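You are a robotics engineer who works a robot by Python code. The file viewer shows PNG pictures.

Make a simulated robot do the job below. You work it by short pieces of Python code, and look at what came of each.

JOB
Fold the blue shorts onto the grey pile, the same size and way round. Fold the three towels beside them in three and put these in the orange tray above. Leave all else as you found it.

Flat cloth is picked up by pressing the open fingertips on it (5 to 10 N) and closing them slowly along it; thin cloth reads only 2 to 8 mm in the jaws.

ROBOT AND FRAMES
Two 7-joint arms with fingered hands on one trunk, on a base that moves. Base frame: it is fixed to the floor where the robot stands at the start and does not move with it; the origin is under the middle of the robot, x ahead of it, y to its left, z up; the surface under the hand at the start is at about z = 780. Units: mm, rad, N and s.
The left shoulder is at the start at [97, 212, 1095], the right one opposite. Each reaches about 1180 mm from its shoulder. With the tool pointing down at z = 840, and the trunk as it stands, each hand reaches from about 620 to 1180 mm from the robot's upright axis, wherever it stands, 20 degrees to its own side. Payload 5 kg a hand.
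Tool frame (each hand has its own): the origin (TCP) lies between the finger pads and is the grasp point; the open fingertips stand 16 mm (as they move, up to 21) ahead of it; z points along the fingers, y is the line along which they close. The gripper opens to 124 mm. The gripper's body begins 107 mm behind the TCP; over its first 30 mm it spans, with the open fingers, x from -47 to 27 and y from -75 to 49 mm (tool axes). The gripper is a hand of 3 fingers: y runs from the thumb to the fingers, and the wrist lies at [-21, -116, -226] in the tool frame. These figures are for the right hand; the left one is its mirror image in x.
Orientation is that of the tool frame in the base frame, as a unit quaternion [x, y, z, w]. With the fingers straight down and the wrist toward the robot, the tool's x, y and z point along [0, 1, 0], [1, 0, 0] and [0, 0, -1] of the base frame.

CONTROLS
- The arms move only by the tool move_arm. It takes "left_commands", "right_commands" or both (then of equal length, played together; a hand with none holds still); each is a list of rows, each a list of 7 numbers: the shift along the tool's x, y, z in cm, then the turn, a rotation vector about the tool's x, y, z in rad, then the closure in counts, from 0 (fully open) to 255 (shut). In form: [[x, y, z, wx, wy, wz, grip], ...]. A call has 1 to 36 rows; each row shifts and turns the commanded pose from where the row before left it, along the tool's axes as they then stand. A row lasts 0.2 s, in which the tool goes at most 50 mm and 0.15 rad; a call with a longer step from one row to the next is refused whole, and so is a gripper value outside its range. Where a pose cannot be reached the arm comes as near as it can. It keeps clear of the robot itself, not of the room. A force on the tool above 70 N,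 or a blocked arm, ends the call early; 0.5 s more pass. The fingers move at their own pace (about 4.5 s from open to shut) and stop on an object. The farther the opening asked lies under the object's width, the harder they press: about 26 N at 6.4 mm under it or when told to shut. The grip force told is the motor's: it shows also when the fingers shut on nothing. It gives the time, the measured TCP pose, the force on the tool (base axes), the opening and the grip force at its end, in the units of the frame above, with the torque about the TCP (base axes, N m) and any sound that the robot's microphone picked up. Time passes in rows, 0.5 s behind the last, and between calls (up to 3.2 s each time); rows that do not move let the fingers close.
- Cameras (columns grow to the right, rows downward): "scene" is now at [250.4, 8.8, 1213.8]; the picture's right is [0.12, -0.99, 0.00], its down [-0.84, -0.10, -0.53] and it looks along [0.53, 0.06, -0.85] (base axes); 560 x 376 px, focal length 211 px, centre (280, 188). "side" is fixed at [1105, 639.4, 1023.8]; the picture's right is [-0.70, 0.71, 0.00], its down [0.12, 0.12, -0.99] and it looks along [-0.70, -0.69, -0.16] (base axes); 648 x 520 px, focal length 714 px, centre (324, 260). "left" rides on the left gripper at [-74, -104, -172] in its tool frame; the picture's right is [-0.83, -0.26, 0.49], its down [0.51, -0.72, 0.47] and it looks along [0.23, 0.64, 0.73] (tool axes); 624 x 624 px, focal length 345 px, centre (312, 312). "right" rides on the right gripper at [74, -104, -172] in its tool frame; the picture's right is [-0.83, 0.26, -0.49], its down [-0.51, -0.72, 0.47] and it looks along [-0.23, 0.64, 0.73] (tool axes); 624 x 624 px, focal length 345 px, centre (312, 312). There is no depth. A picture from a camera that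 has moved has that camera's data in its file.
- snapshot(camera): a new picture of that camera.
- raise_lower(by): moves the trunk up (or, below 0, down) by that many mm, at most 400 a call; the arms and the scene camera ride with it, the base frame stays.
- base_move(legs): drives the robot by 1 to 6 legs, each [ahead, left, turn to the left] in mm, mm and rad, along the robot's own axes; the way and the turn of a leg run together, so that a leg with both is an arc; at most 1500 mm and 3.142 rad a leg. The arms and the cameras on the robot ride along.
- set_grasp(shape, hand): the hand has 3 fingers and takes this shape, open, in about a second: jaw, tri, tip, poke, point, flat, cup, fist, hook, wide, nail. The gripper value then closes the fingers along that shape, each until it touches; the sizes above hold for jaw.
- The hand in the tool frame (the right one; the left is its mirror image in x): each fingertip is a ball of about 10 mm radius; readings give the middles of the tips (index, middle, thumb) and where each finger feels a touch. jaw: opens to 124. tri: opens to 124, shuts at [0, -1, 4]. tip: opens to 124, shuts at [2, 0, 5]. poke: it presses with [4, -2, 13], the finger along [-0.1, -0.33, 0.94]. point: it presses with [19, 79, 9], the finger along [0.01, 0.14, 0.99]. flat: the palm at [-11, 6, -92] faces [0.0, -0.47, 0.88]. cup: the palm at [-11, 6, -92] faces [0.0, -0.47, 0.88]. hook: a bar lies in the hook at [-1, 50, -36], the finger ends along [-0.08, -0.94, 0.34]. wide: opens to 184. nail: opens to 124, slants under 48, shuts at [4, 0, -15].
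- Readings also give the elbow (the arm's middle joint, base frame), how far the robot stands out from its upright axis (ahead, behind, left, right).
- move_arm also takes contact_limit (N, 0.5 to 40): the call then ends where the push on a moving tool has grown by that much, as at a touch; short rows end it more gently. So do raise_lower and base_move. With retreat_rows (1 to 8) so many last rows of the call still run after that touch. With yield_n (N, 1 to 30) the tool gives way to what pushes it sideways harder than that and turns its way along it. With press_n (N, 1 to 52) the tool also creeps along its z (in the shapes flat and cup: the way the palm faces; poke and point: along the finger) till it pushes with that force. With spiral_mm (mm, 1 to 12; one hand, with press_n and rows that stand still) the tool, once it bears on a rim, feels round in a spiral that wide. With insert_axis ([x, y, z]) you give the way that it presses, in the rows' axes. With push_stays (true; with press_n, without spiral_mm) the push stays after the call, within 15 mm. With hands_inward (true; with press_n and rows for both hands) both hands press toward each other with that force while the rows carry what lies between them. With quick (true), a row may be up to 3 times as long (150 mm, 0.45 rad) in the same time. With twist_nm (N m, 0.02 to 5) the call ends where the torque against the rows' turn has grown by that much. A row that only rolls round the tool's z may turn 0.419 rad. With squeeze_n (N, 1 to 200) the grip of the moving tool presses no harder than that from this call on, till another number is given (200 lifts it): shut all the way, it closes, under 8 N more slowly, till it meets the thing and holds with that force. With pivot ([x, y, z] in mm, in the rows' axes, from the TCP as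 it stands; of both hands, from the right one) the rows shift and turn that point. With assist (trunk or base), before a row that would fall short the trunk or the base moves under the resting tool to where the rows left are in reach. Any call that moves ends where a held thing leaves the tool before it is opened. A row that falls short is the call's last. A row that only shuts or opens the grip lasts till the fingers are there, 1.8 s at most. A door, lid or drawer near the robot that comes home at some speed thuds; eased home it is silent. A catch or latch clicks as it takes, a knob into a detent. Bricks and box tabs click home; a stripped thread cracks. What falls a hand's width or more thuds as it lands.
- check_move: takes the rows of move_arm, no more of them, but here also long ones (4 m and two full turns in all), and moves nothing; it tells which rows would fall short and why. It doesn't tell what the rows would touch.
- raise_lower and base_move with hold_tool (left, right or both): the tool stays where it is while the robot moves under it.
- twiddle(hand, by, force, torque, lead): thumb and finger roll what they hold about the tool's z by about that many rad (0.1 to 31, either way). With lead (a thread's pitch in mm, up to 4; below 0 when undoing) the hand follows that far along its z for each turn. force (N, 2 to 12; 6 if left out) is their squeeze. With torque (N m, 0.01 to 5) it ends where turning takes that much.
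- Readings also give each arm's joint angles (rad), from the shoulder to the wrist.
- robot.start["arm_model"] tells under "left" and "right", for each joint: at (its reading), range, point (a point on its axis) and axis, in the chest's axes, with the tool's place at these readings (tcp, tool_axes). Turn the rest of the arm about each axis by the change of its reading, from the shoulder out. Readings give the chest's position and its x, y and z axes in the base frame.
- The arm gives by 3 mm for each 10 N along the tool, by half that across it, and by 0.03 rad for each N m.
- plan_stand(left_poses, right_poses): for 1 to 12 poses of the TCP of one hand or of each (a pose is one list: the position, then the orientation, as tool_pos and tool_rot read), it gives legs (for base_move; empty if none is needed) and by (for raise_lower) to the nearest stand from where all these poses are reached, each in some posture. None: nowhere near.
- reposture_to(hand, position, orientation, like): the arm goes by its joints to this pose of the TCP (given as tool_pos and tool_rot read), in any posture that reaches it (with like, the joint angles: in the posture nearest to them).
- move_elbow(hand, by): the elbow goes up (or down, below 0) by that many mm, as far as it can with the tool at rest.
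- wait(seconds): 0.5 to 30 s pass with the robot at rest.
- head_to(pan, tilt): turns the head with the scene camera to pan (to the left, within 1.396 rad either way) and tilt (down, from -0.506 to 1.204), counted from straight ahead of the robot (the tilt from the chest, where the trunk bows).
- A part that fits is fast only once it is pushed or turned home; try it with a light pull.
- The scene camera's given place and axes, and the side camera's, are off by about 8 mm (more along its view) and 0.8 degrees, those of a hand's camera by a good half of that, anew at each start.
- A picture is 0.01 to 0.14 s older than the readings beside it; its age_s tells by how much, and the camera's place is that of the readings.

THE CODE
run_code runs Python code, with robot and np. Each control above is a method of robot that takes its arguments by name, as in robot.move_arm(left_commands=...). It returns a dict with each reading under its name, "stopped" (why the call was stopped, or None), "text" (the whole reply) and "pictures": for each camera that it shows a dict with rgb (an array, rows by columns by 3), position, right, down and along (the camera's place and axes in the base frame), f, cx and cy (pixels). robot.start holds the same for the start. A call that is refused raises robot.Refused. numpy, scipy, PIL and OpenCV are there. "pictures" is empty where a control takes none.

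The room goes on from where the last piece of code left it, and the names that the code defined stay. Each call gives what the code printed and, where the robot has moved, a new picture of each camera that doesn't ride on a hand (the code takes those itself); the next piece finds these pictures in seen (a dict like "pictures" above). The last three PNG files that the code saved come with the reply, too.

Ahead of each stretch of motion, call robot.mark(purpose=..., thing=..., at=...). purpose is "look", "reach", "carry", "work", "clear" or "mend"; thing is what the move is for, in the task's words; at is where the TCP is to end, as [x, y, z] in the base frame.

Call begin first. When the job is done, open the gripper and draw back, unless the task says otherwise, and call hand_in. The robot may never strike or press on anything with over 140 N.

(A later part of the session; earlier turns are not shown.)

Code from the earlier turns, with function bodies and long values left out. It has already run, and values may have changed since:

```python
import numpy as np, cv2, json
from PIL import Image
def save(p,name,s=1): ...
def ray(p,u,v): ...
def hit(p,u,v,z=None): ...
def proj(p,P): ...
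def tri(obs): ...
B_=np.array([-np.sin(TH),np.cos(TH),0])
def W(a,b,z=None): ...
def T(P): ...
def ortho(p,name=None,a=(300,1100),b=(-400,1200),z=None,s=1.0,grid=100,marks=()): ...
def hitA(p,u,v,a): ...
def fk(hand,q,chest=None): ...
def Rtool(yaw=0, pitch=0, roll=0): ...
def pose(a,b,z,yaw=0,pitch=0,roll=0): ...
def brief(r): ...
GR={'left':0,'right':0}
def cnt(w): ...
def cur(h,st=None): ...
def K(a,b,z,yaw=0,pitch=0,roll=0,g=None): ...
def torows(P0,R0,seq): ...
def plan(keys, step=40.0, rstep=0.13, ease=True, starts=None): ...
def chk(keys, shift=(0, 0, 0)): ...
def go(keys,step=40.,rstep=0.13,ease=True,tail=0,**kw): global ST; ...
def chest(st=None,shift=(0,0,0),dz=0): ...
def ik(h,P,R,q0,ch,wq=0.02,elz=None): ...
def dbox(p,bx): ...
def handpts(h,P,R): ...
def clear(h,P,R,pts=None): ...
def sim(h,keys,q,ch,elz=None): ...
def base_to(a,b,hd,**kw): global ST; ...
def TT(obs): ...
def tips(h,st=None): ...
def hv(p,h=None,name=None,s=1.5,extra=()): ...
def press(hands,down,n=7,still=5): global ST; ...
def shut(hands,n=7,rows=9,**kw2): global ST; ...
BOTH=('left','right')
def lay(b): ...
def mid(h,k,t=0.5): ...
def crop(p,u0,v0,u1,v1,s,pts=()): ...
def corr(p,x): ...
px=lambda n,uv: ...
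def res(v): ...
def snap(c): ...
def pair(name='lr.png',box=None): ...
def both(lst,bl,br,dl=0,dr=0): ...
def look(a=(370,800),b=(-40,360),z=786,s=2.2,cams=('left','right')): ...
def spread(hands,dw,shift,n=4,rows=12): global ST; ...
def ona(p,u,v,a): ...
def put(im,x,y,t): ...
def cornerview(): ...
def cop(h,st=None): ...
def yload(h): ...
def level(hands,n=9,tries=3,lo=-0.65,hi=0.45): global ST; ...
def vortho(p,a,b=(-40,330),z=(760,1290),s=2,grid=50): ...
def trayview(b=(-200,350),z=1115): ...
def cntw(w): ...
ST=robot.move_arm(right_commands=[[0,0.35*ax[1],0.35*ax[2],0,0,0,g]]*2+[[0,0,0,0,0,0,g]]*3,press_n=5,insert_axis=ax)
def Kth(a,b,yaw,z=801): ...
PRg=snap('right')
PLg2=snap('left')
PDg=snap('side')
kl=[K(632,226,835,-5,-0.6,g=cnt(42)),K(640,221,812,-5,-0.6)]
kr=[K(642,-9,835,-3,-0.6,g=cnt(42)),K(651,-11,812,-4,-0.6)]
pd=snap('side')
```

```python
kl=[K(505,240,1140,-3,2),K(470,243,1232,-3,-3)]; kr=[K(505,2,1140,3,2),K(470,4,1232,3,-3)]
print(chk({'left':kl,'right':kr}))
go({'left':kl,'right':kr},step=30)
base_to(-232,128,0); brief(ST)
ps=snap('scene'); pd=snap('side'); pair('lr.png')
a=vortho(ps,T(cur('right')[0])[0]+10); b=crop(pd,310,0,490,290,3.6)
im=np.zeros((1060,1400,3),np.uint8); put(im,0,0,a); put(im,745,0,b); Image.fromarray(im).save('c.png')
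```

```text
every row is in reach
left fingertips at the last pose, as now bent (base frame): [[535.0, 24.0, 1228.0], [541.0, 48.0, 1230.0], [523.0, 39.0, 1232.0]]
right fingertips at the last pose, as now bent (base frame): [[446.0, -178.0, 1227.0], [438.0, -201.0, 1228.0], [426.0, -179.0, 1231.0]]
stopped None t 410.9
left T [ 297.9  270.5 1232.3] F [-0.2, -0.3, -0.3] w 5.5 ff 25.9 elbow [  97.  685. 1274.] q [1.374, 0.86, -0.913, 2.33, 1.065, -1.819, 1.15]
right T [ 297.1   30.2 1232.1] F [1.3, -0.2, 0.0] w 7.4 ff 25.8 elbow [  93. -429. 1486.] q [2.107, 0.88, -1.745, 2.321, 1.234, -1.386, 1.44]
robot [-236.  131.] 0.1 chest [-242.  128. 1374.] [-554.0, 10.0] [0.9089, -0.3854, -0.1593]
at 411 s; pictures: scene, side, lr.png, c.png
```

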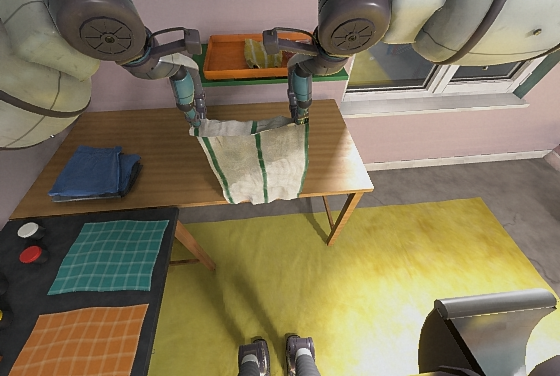

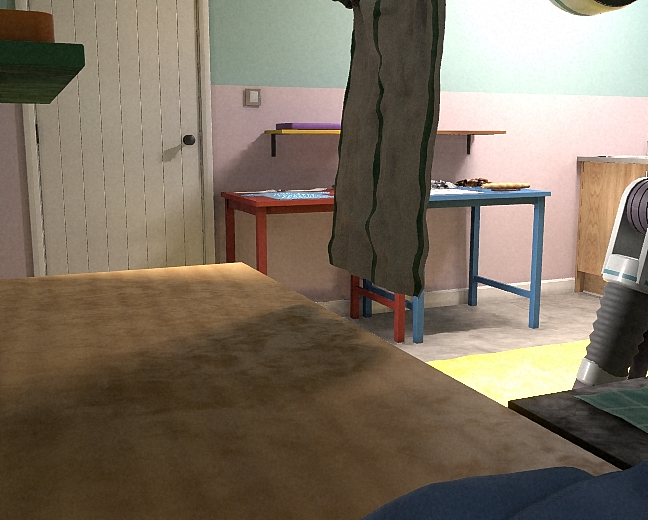

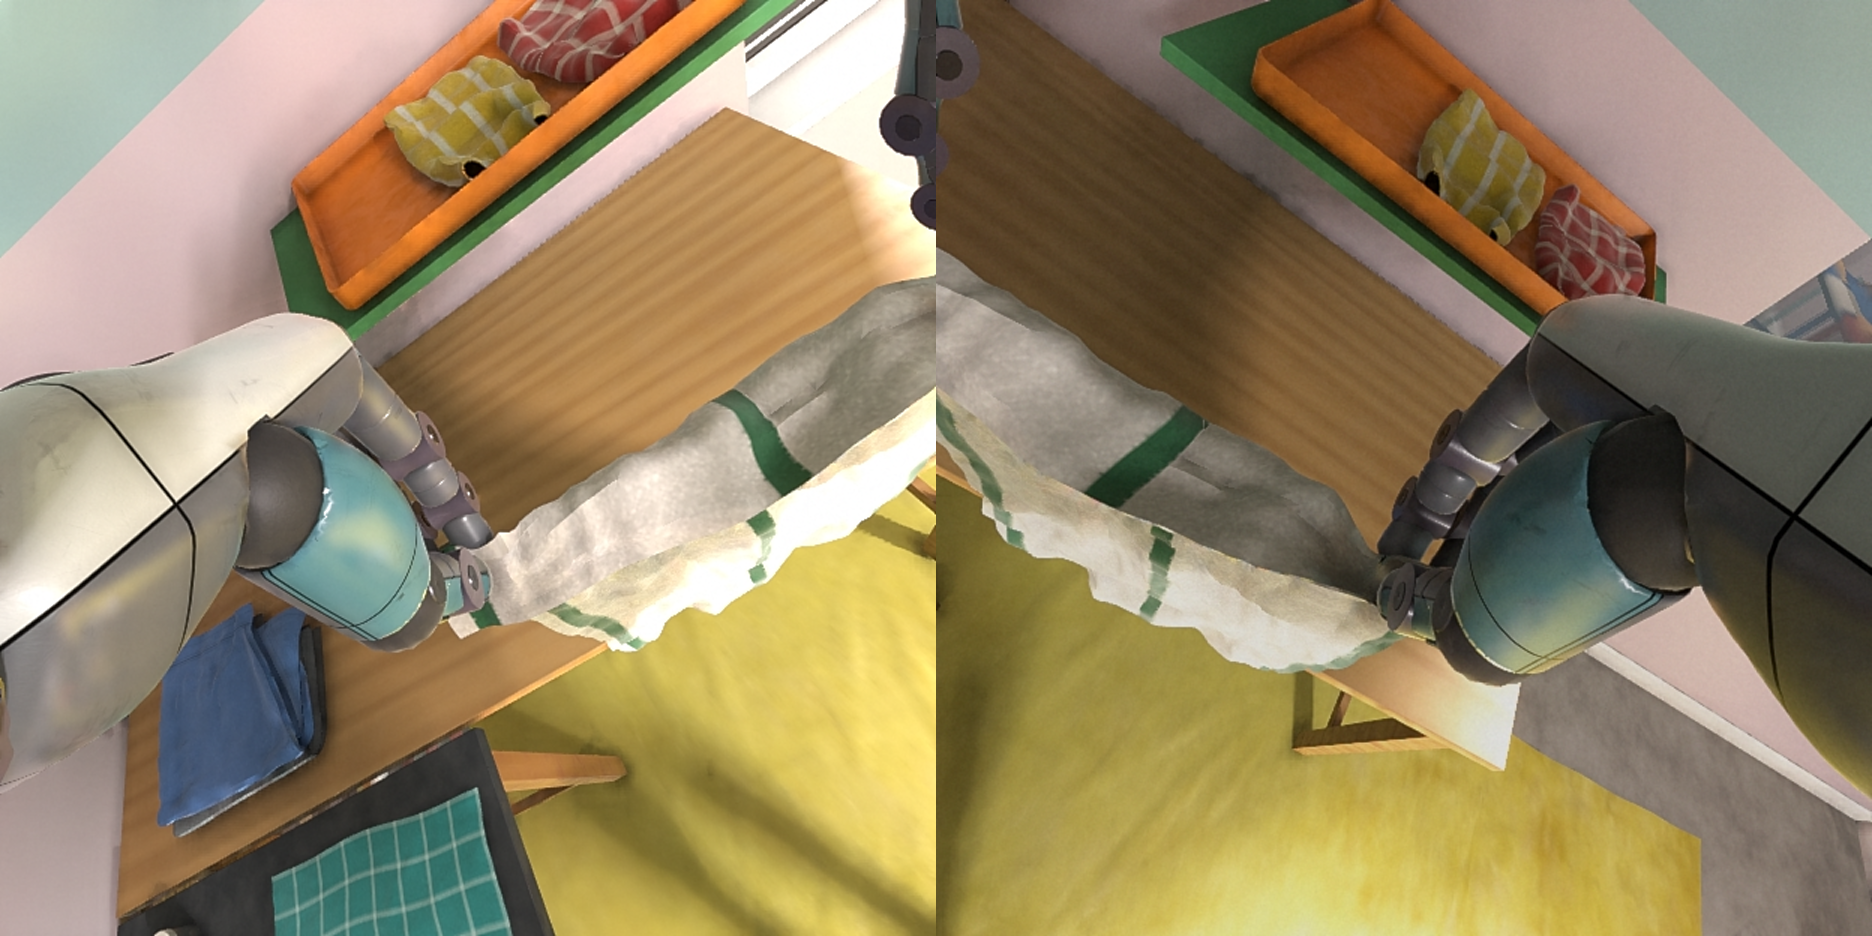

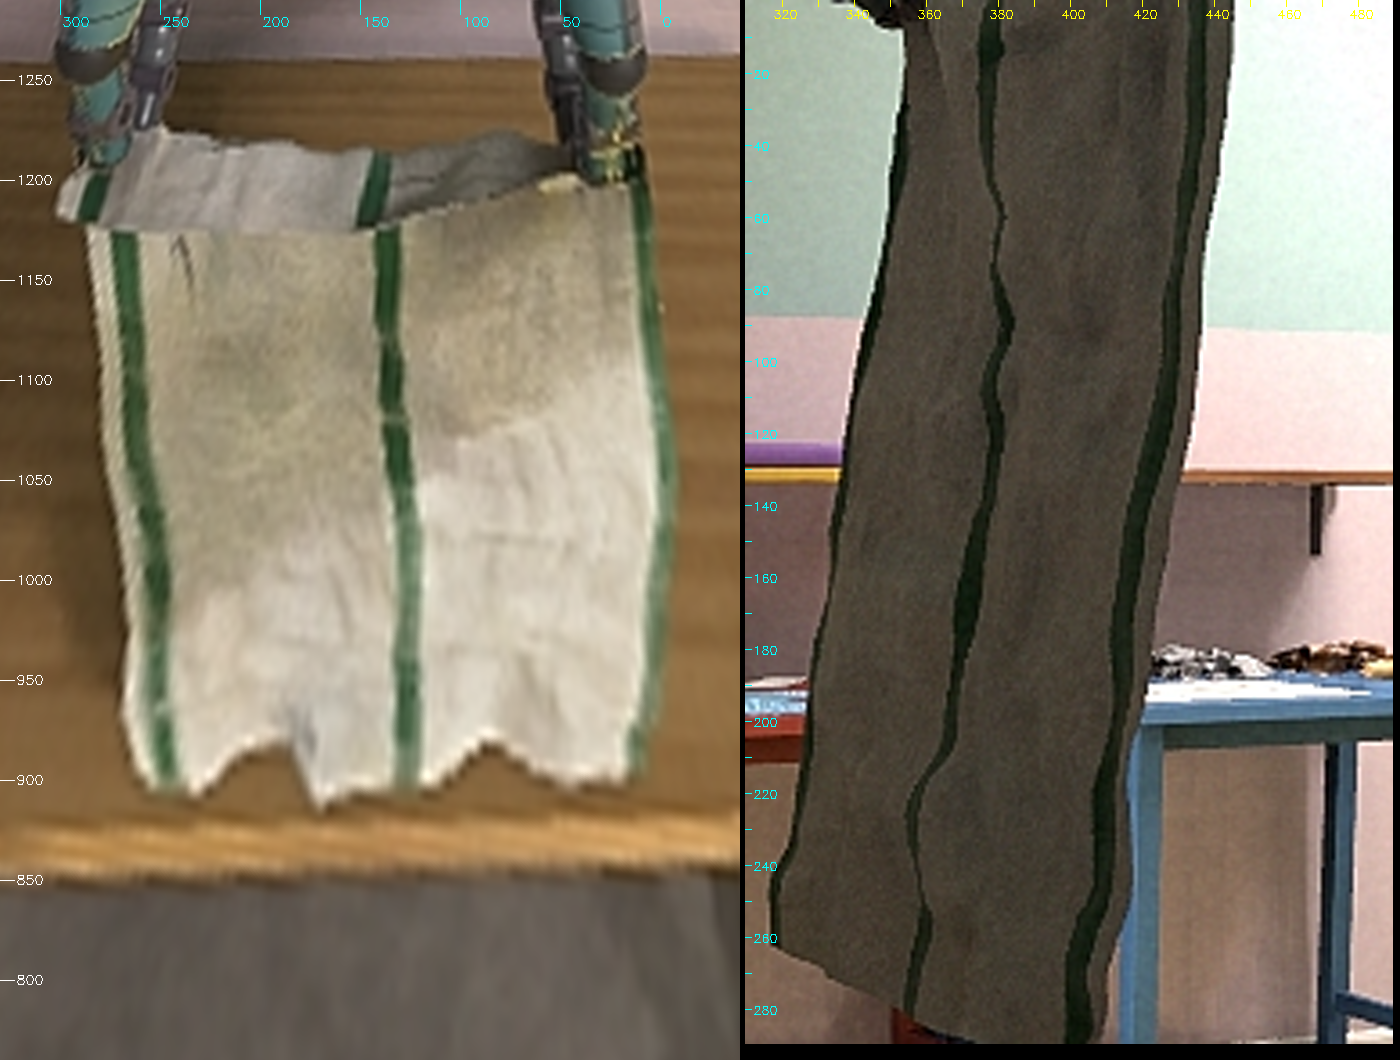

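```python
ps=snap('scene'); pd=snap('side'); Image.fromarray(crop(pd,300,150,500,330,4)).save('c0.png')
robot.mark(purpose='work',thing='lay the green-striped towel flat on the table',at=list(map(float,W(765,30,834))))
pth=[(283,1190,-4),(281,1090,-4),(303,945,0),(415,850,3),(600,838,8)]
kl=[K(a,271,z,-3,p) for a,z,p in pth]; kr=[K(a,31,z,3,p) for a,z,p in pth]
print(chk({'left':kl,'right':kr}))
go({'left':kl[:2],'right':kr[:2]},step=28)
pd=snap('side'); Image.fromarray(crop(pd,300,150,520,420,4)).save('c.png'); pair('lr.png')
```

```text
every row is in reach
left fingertips at the last pose, as now bent (base frame): [[666.0, -2.0, 835.0], [672.0, 22.0, 837.0], [652.0, 14.0, 836.0]]
right fingertips at the last pose, as now bent (base frame): [[578.0, -203.0, 835.0], [569.0, -226.0, 836.0], [557.0, -204.0, 835.0]]
at 417 s; pictures: scene, side, c0.png, c.png, lr.png
```

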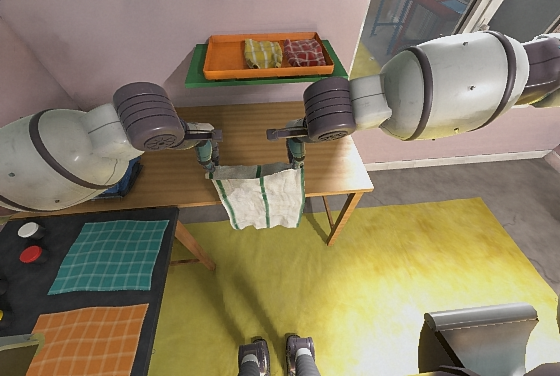

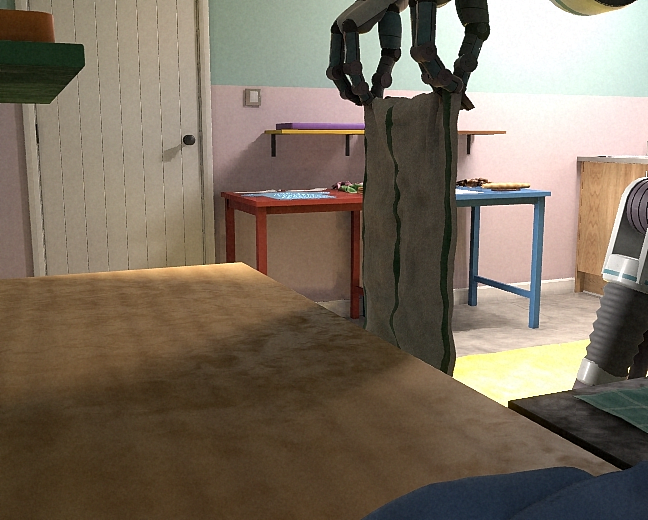

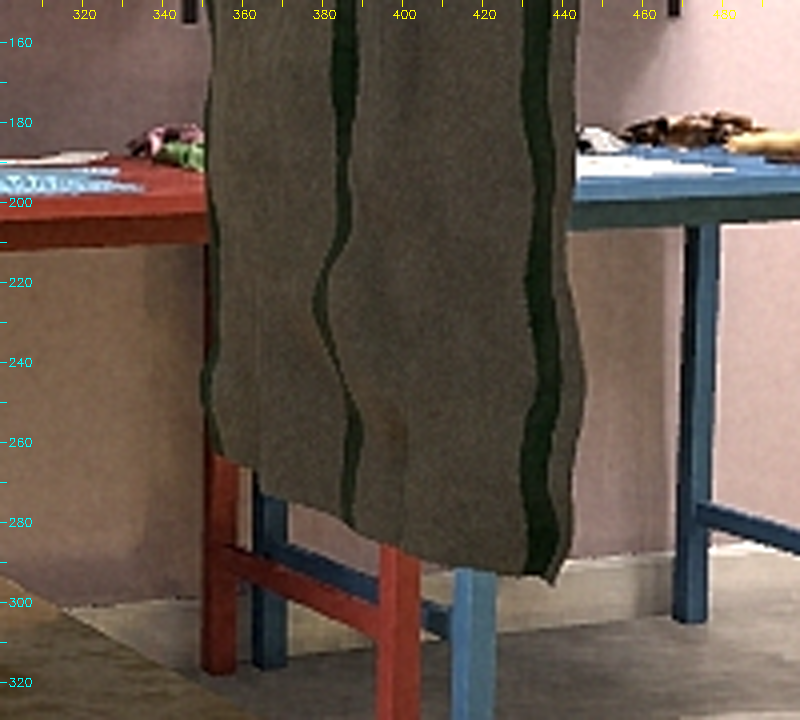

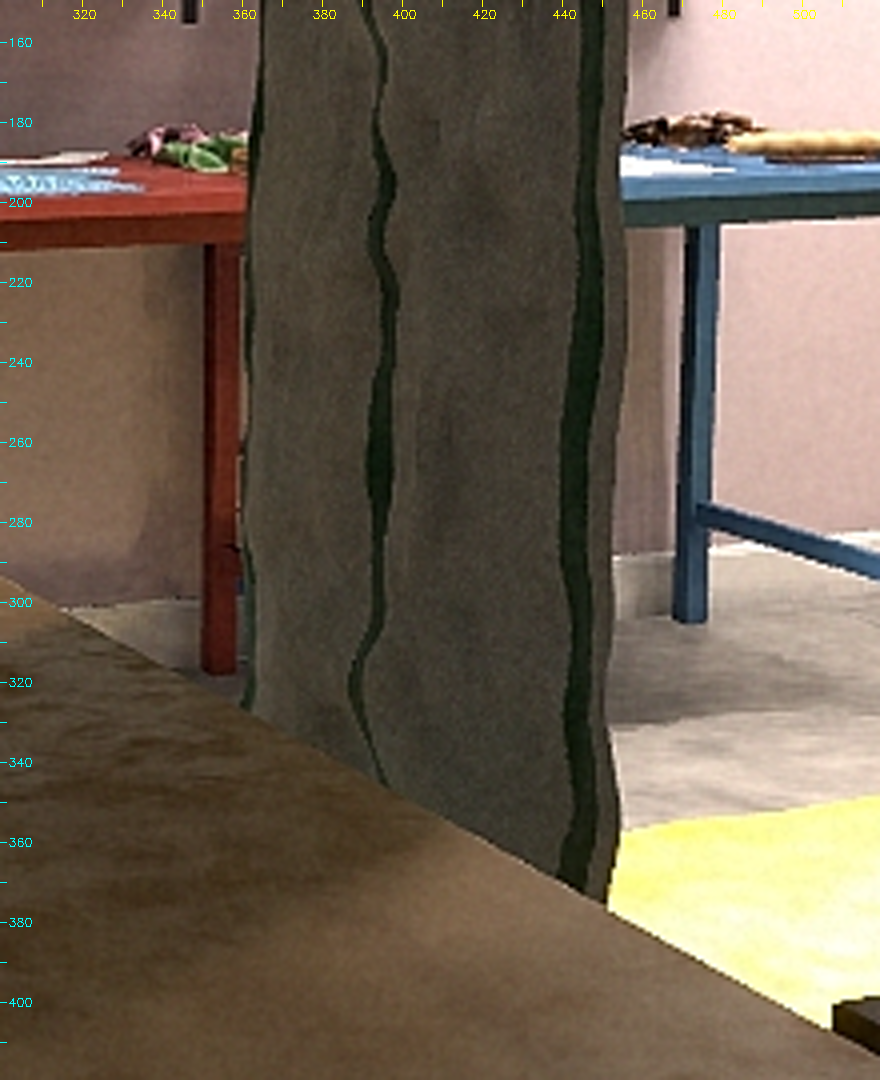

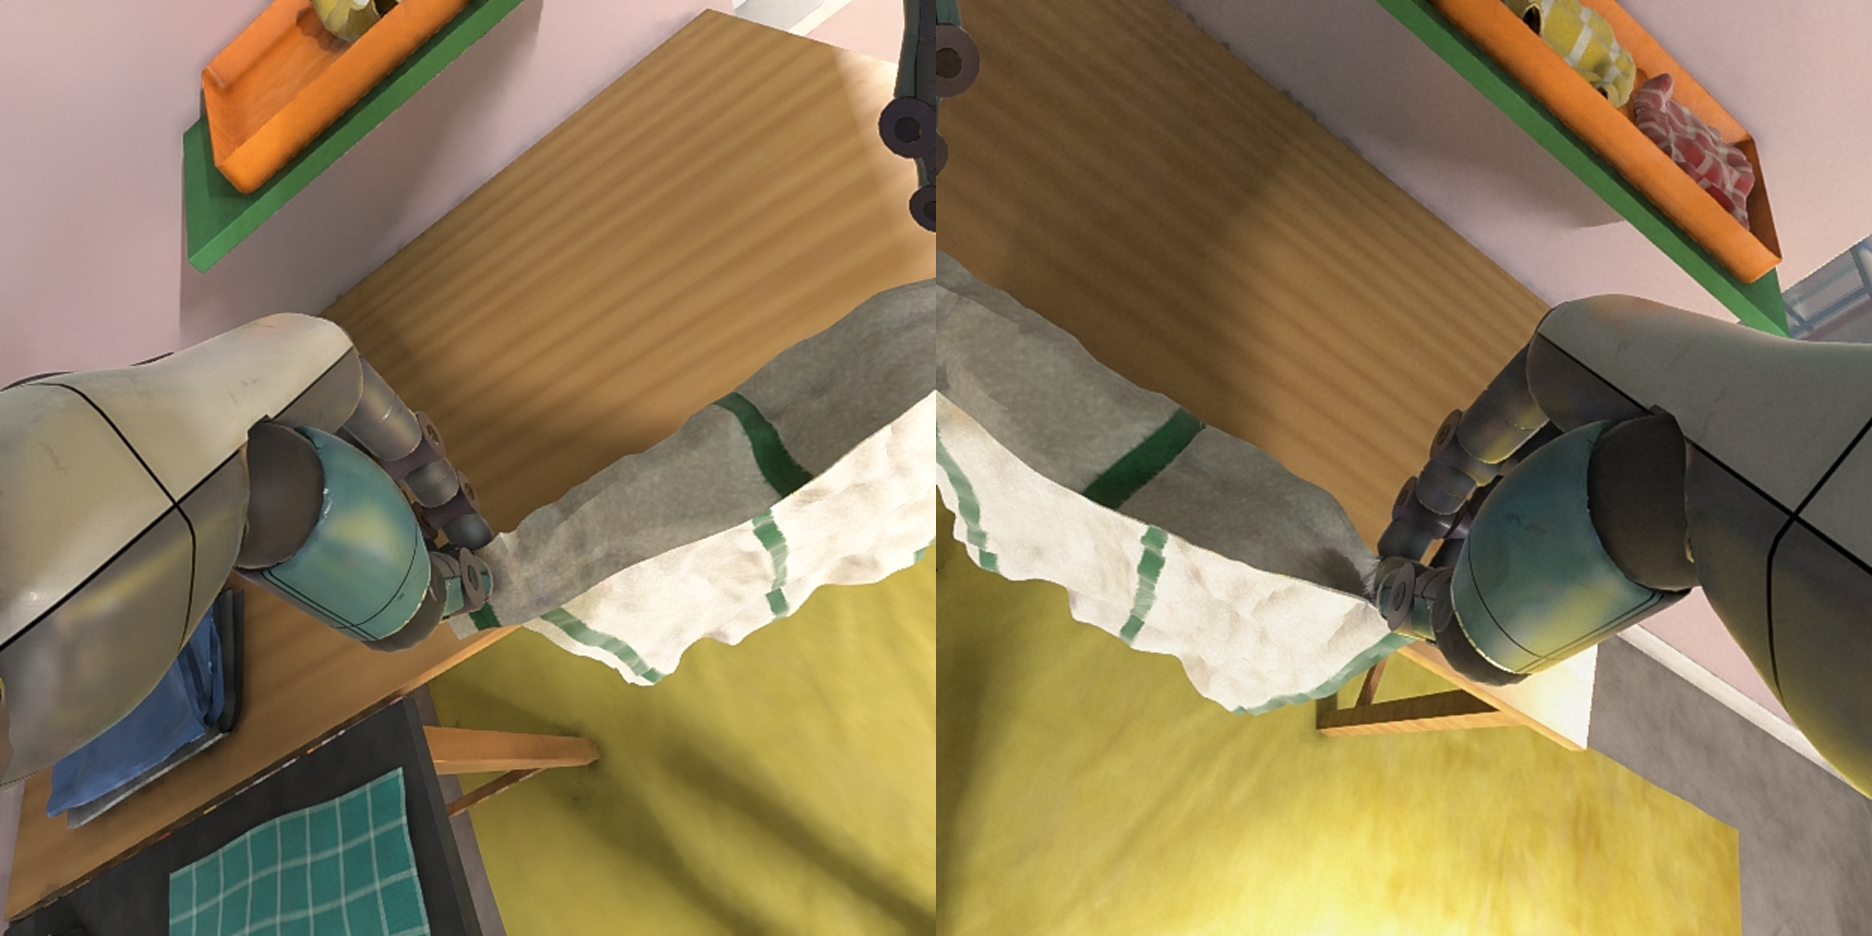

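```python
kl2=kl[2:]+[K(768,271,834,-3,18)]; kr2=kr[2:]+[K(768,31,834,3,18)]
sim('right',kr2,ST['right_joint angles'],chest()); print(chk({'left':kl2,'right':kr2}))
go({'left':kl2,'right':kr2},step=27); brief(ST)
ps=snap('scene'); ortho(ps,'o.png',a=(340,860),b=(-60,360),z=783,s=2,grid=50); look(a=(560,880),b=(-40,340),z=785,s=2.4)
pd=snap('side'); Image.fromarray((255*(crop(pd,0,270,420,400,4.4)/255.)**0.7).astype(np.uint8)).save('c.png')
```

```text
right [303.  31. 945.] err 0.0 0.0 q [ 1.66  0.81 -2.    2.25  0.52 -1.24  1.7 ] elbow [ 133. -406. 1329.] clear shelf,table (333, 190)
right [415.  31. 850.] err 0.0 0.0 q [ 1.54  0.69 -2.02  1.89  0.42 -1.02  1.68] elbow [ 160. -363. 1283.] clear shelf,table (265, 98)
right [600.  31. 838.] err 0.0 0.0 q [ 1.54  0.5  -1.99  1.38  0.52 -0.74  1.54] elbow [ 205. -284. 1272.] clear shelf,table (132, 91)
right [768.  31. 834.] err 0.0 0.0 q [ 1.45  0.21 -1.99  0.7   0.56 -0.39  1.44] elbow [ 231. -153. 1224.] clear shelf,table (76, 95)
every row is in reach
left fingertips at the last pose, as now bent (base frame): [[820.0, -68.0, 834.0], [826.0, -44.0, 835.0], [807.0, -52.0, 831.0]]
right fingertips at the last pose, as now bent (base frame): [[732.0, -270.0, 833.0], [723.0, -293.0, 834.0], [711.0, -271.0, 830.0]]
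stopped None t 423.0
left T [767.9 270.4 834. ] F [-0.2, -0.7, -0.2] w 5.2 ff 25.9 elbow [ 187.  436. 1141.] q [1.192, 0.271, -1.192, 0.709, 0.415, -0.471, 0.794]
right T [767.6  30.2 832.4] F [-0.6, -1.1, -0.1] w 7.4 ff 26.0 elbow [ 231. -152. 1221.] q [1.44, 0.215, -1.969, 0.689, 0.56, -0.384, 1.422]
robot [-236.  131.] 0.1 chest [-241.  127. 1374.] [-554.0, 10.0] [0.9088, -0.3854, -0.1596]
at 424 s; pictures: scene, side, o.png, o2.png, c.png
```

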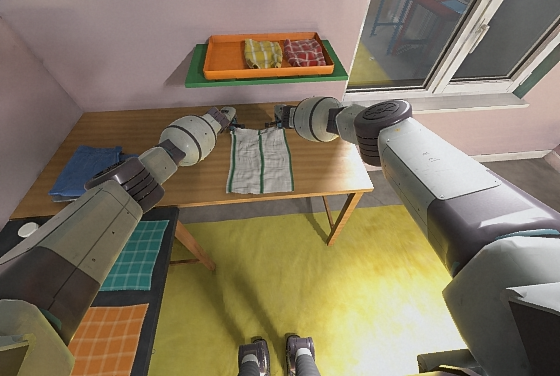

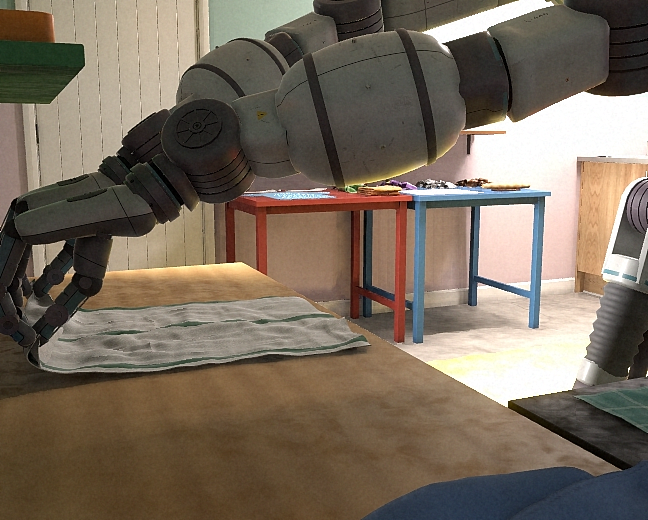

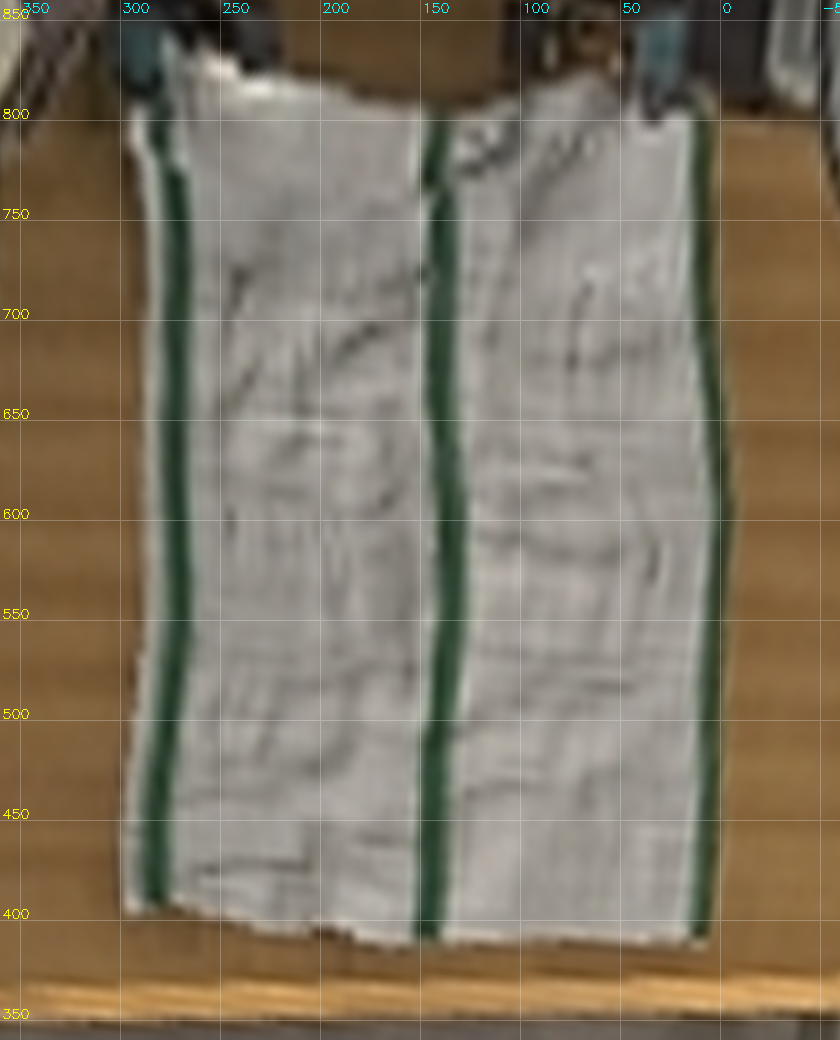

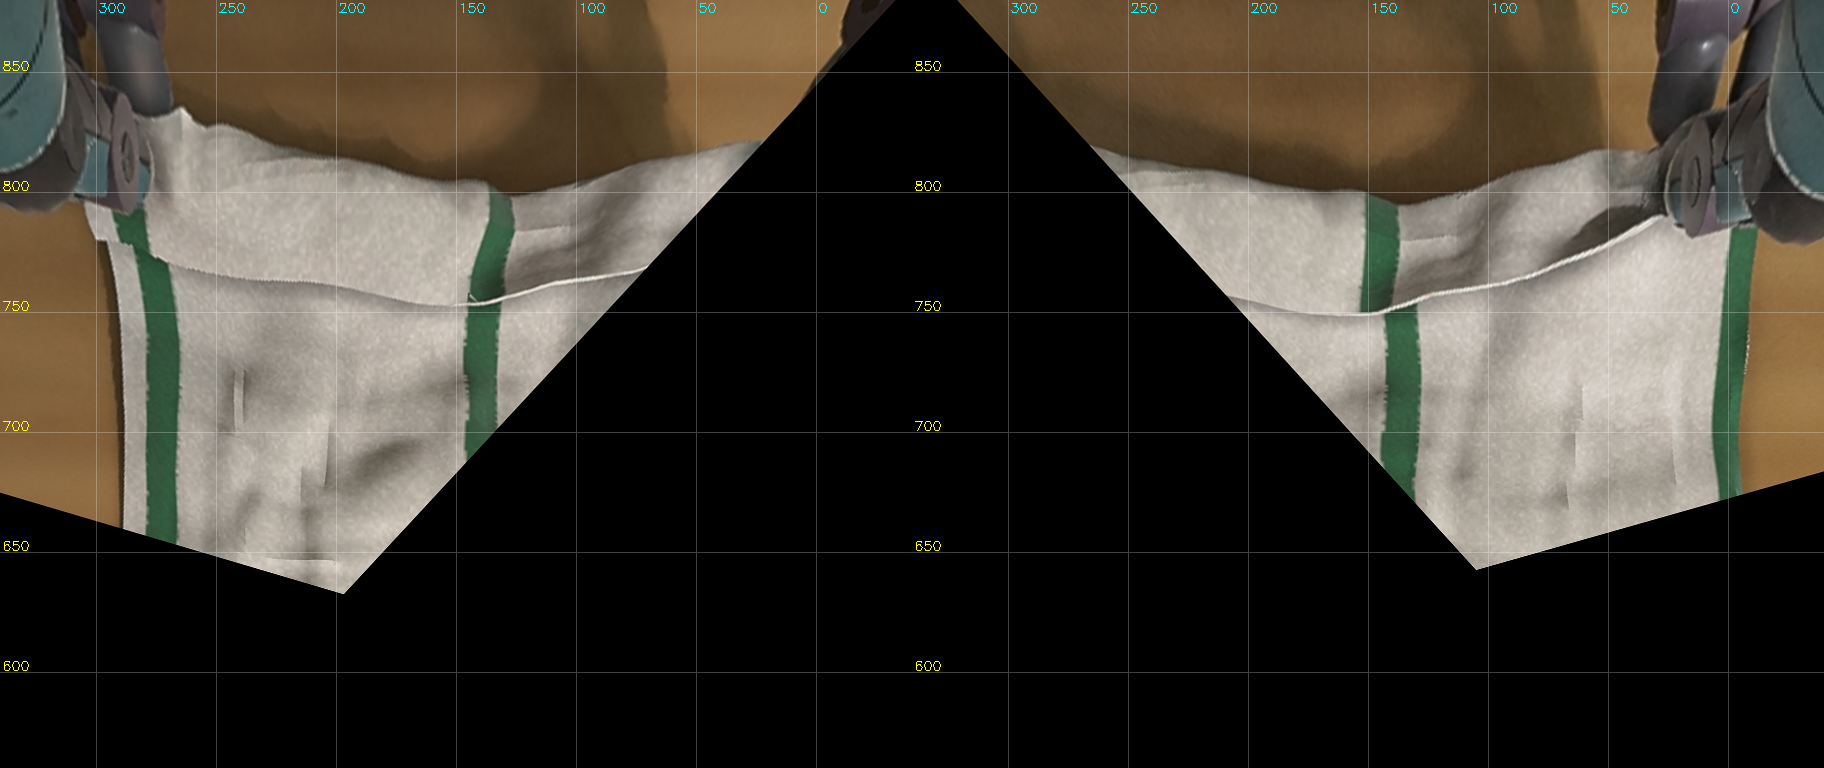

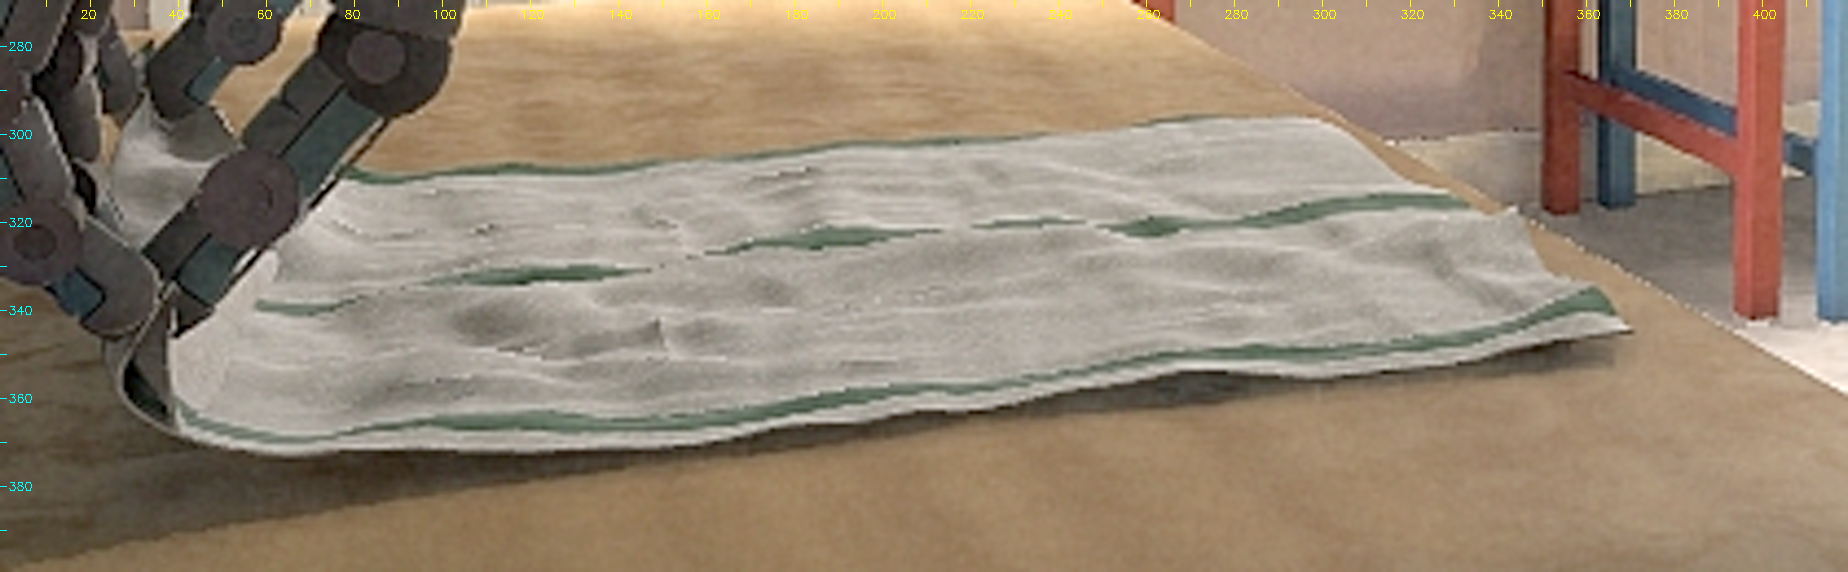

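```python
print(TT([(PLg2,553/1.5,619/1.5),(PDg,193,348)]), TT([(PLg2,416/1.5,241/1.5),(PRg,(1372-936)/1.5,178/1.5)]))
print('mid band',TT([(PLg2,781/1.5,443/1.5),(PRg,(1205-936)/1.5,526/1.5)]),TT([(PLg2,531/1.5,165/1.5),(PRg,(1464-936)/1.5,276/1.5)]))
def onb(p,u,v,b):
    o,d=ray(p,u,v); return T(o+d*(b-o@B_)/(d@B_))
E=[(370,344,297),(340,351,296),(300,355,293),(265,354,290),(220,363,289),(160,371,289),(110,372,289),(65,373,290),(42,368,291),(28,359,292),(27,350,292),(33,341,292),(38,333,292),(39,345,293),(40,366,294)]
Pp=np.array([onb(pd,*e) for e in E]); print(Pp.round(0)); print(np.cumsum(np.linalg.norm(np.diff(Pp,axis=0),axis=1)).round(0))
```

```text
(array([602., 239., 786.]), [[np.float64(-0.9), np.float64(-3.3)], [np.float64(2.2), np.float64(0.7)]]) (array([1036.,  177.,  794.]), [[np.float64(-1.1), np.float64(-2.1)], [np.float64(-1.5), np.float64(1.9)]])
mid band (array([617.,  87., 780.]), [[np.float64(-0.9), np.float64(-1.3)], [np.float64(-0.9), np.float64(1.2)]]) (array([1009.,   41.,  790.]), [[np.float64(-0.3), np.float64(-0.7)], [np.float64(-0.5), np.float64(0.6)]])
[[408. 297. 784.]
 [446. 296. 780.]
 [494. 293. 780.]
 [534. 290. 786.]
 [585. 289. 781.]
 [650. 289. 781.]
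 [701. 289. 786.]
 [744. 290. 791.]
 [765. 291. 799.]
 [777. 292. 810.]
 [777. 292. 819.]
 [771. 292. 828.]
 [766. 292. 835.]
 [766. 293. 824.]
 [767. 294. 802.]]
[ 38.  86. 127. 178. 243. 294. 338. 360. 377. 386. 396. 405. 417. 438.]
at 424 s; pictures: none, as the robot has not moved
```

```python
brief(ST)
print(GR)
print(cur('left'),cur('right'))
look(a=(340,900),b=(-100,420),z=785,s=1.6)
```

```text
stopped None t 423.0
left T [767.9 270.4 834. ] F [-0.2, -0.7, -0.2] w 5.2 ff 25.9 elbow [ 187.  436. 1141.] q [1.192, 0.271, -1.192, 0.709, 0.415, -0.471, 0.794]
right T [767.6  30.2 832.4] F [-0.6, -1.1, -0.1] w 7.4 ff 26.0 elbow [ 231. -152. 1221.] q [1.44, 0.215, -1.969, 0.689, 0.56, -0.384, 1.422]
robot [-236.  131.] 0.1 chest [-241.  127. 1374.] [-554.0, 10.0] [0.9088, -0.3854, -0.1596]
{'left': 255.0, 'right': 255.0}
(array([812.3, -54. , 834. ]), array([[ 0.44778558,  0.84982849,  0.27799209],
       [ 0.89413079, -0.42707282, -0.13468089],
       [ 0.00426721,  0.30886945, -0.95109487]])) (array([ 717.4, -274.6,  832.4]), array([[ 3.48045538e-01,  8.91915186e-01,  2.88706778e-01],
       [ 9.37477628e-01, -3.31121603e-01, -1.07210920e-01],
       [-2.59968284e-05,  3.07970428e-01, -9.51395930e-01]]))
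at 424 s; pictures: o2.png
```

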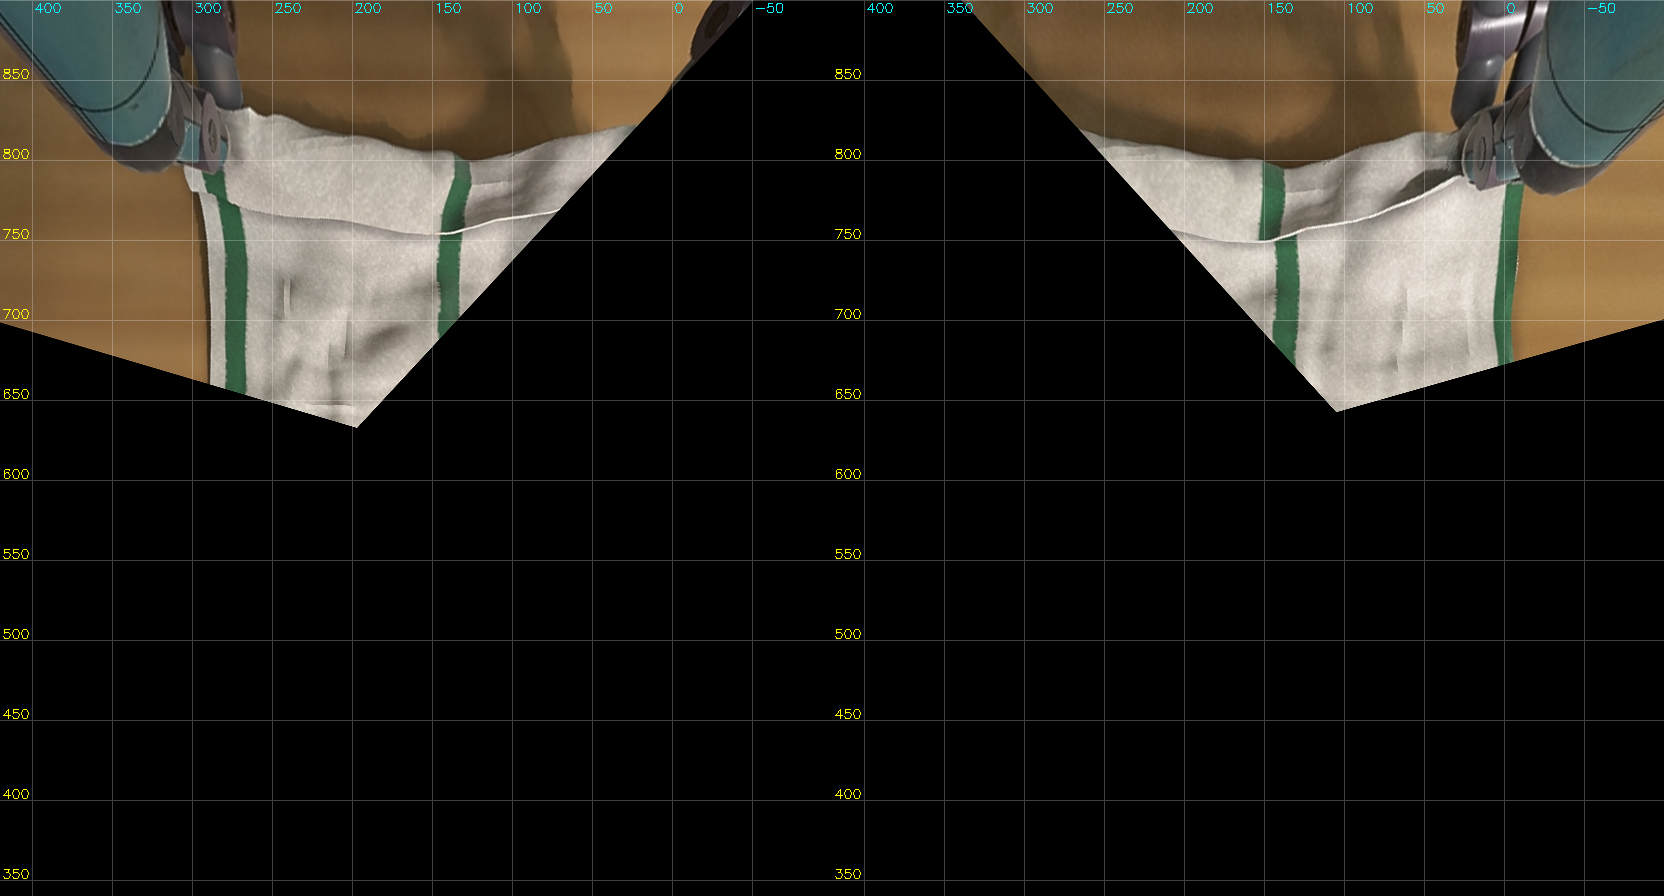

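```python
p=snap('scene'); ortho(p,'o.png',a=(340,900),b=(-100,420),z=785,s=1.6,grid=50)
q=snap('side'); Image.fromarray(q['rgb']).resize((1296,1040)).save('s.png')
Image.fromarray(p['rgb']).resize((1120,752)).save('sc.png')
```

```text
at 424 s; pictures: o.png, s.png, sc.png
```

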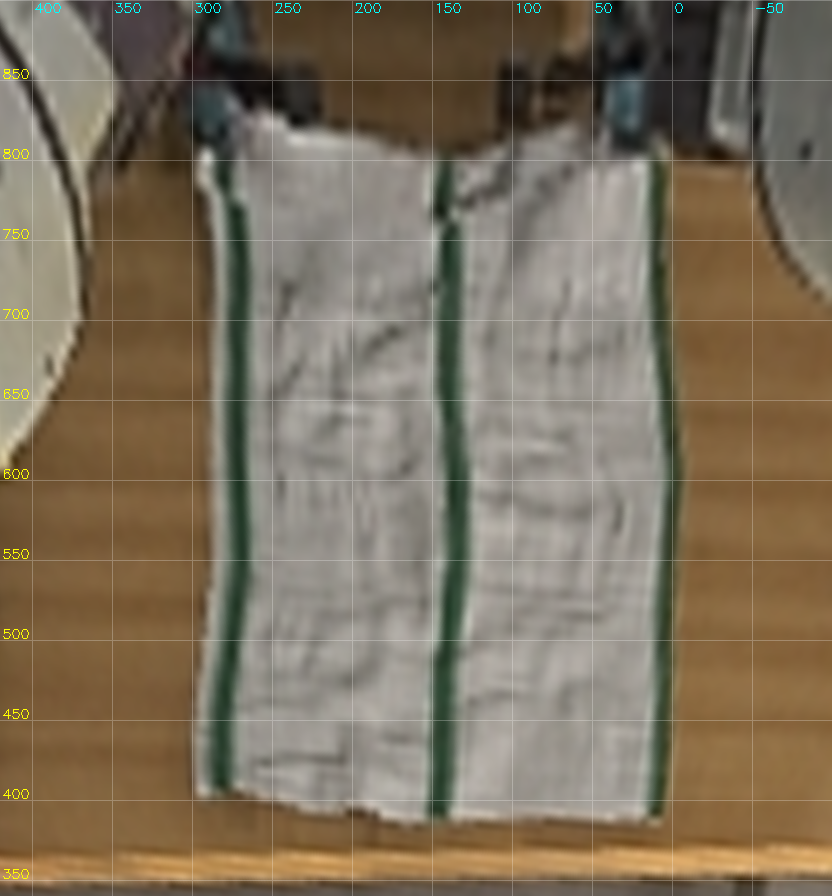

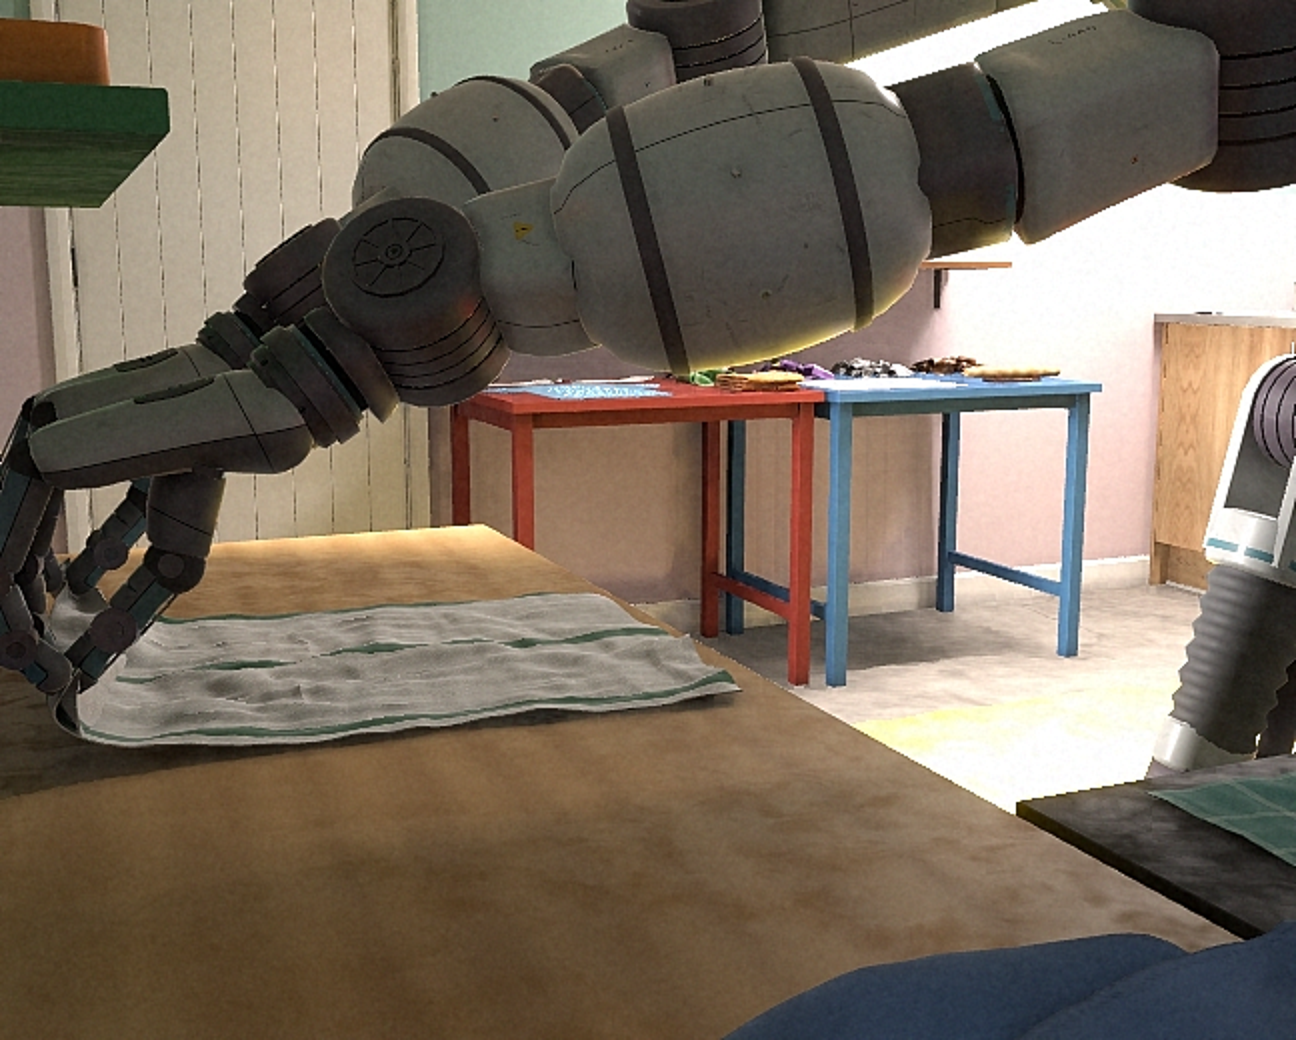

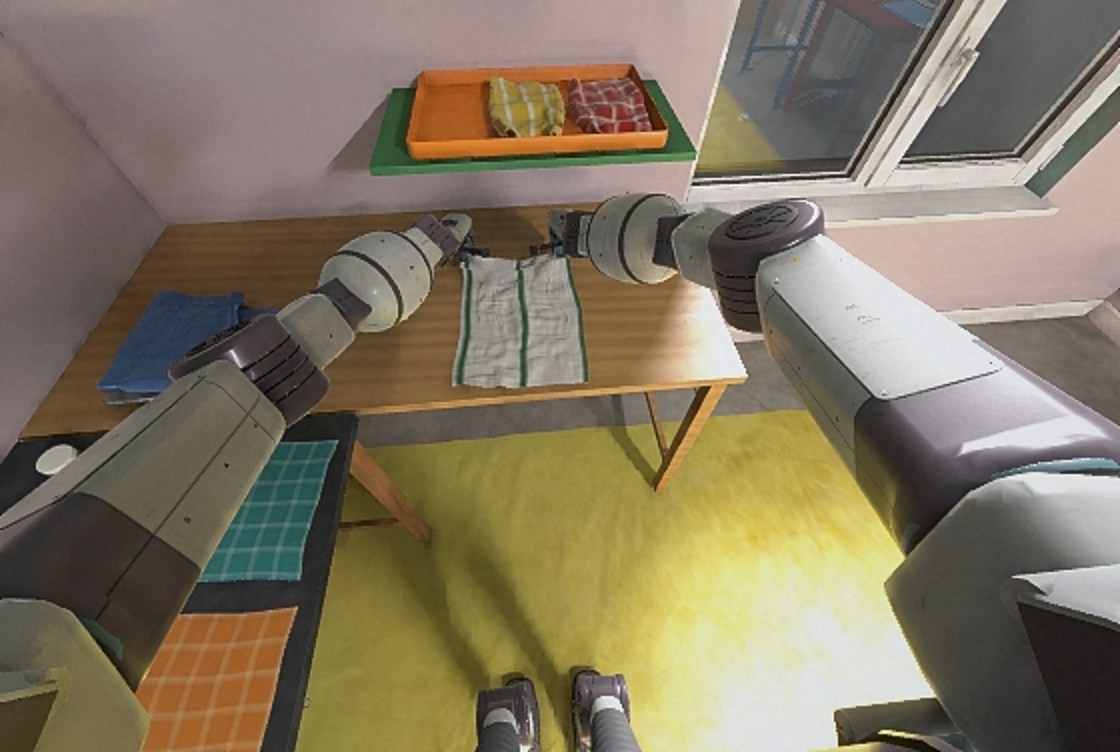

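```python
robot.mark(purpose='work',thing='fold the far third of the green-striped towel',at=list(map(float,W(575,30,808))))
keys={'left':[K(733,270,884,-3,18),K(683,270,900,-3,16),K(621,269,874,-2,12),K(586,268,828,-2,8)],
      'right':[K(728,30,884,3,18),K(675,28,900,3,16),K(612,26,874,2,12),K(577,25,828,2,8)]}
print(chk(keys))
go(keys,step=25); brief(ST)
p=snap('scene'); ortho(p,'o.png',a=(340,800),b=(-100,420),z=790,s=1.8,grid=50)
q=snap('side'); Image.fromarray(q['rgb'][200:440,0:420]).resize((1260,720),Image.BICUBIC).save('s.png')
look(a=(400,760),b=(-40,340),z=795,s=2.2)
```

```text
every row is in reach
left fingertips at the last pose, as now bent (base frame): [[651.0, 1.0, 826.0], [657.0, 25.0, 827.0], [638.0, 16.0, 826.0]]
right fingertips at the last pose, as now bent (base frame): [[554.0, -200.0, 827.0], [546.0, -223.0, 828.0], [534.0, -201.0, 827.0]]
stopped None t 426.6
left T [586.  267.  828.2] F [-0.4, 0.0, -0.6] w 5.2 ff 25.9 elbow [ 105.  573. 1110.] q [1.026, 0.578, -1.192, 1.422, 0.37, -0.909, 0.993]
right T [577.4  24.6 828.6] F [-0.3, -0.7, 0.1] w 7.4 ff 26.2 elbow [ 197. -297. 1268.] q [1.524, 0.532, -1.998, 1.445, 0.461, -0.77, 1.599]
robot [-236.  131.] 0.1 chest [-241.  127. 1374.] [-554.0, 10.0] [0.909, -0.3854, -0.1587]
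at 427 s; pictures: scene, side, o.png, s.png, o2.png
```

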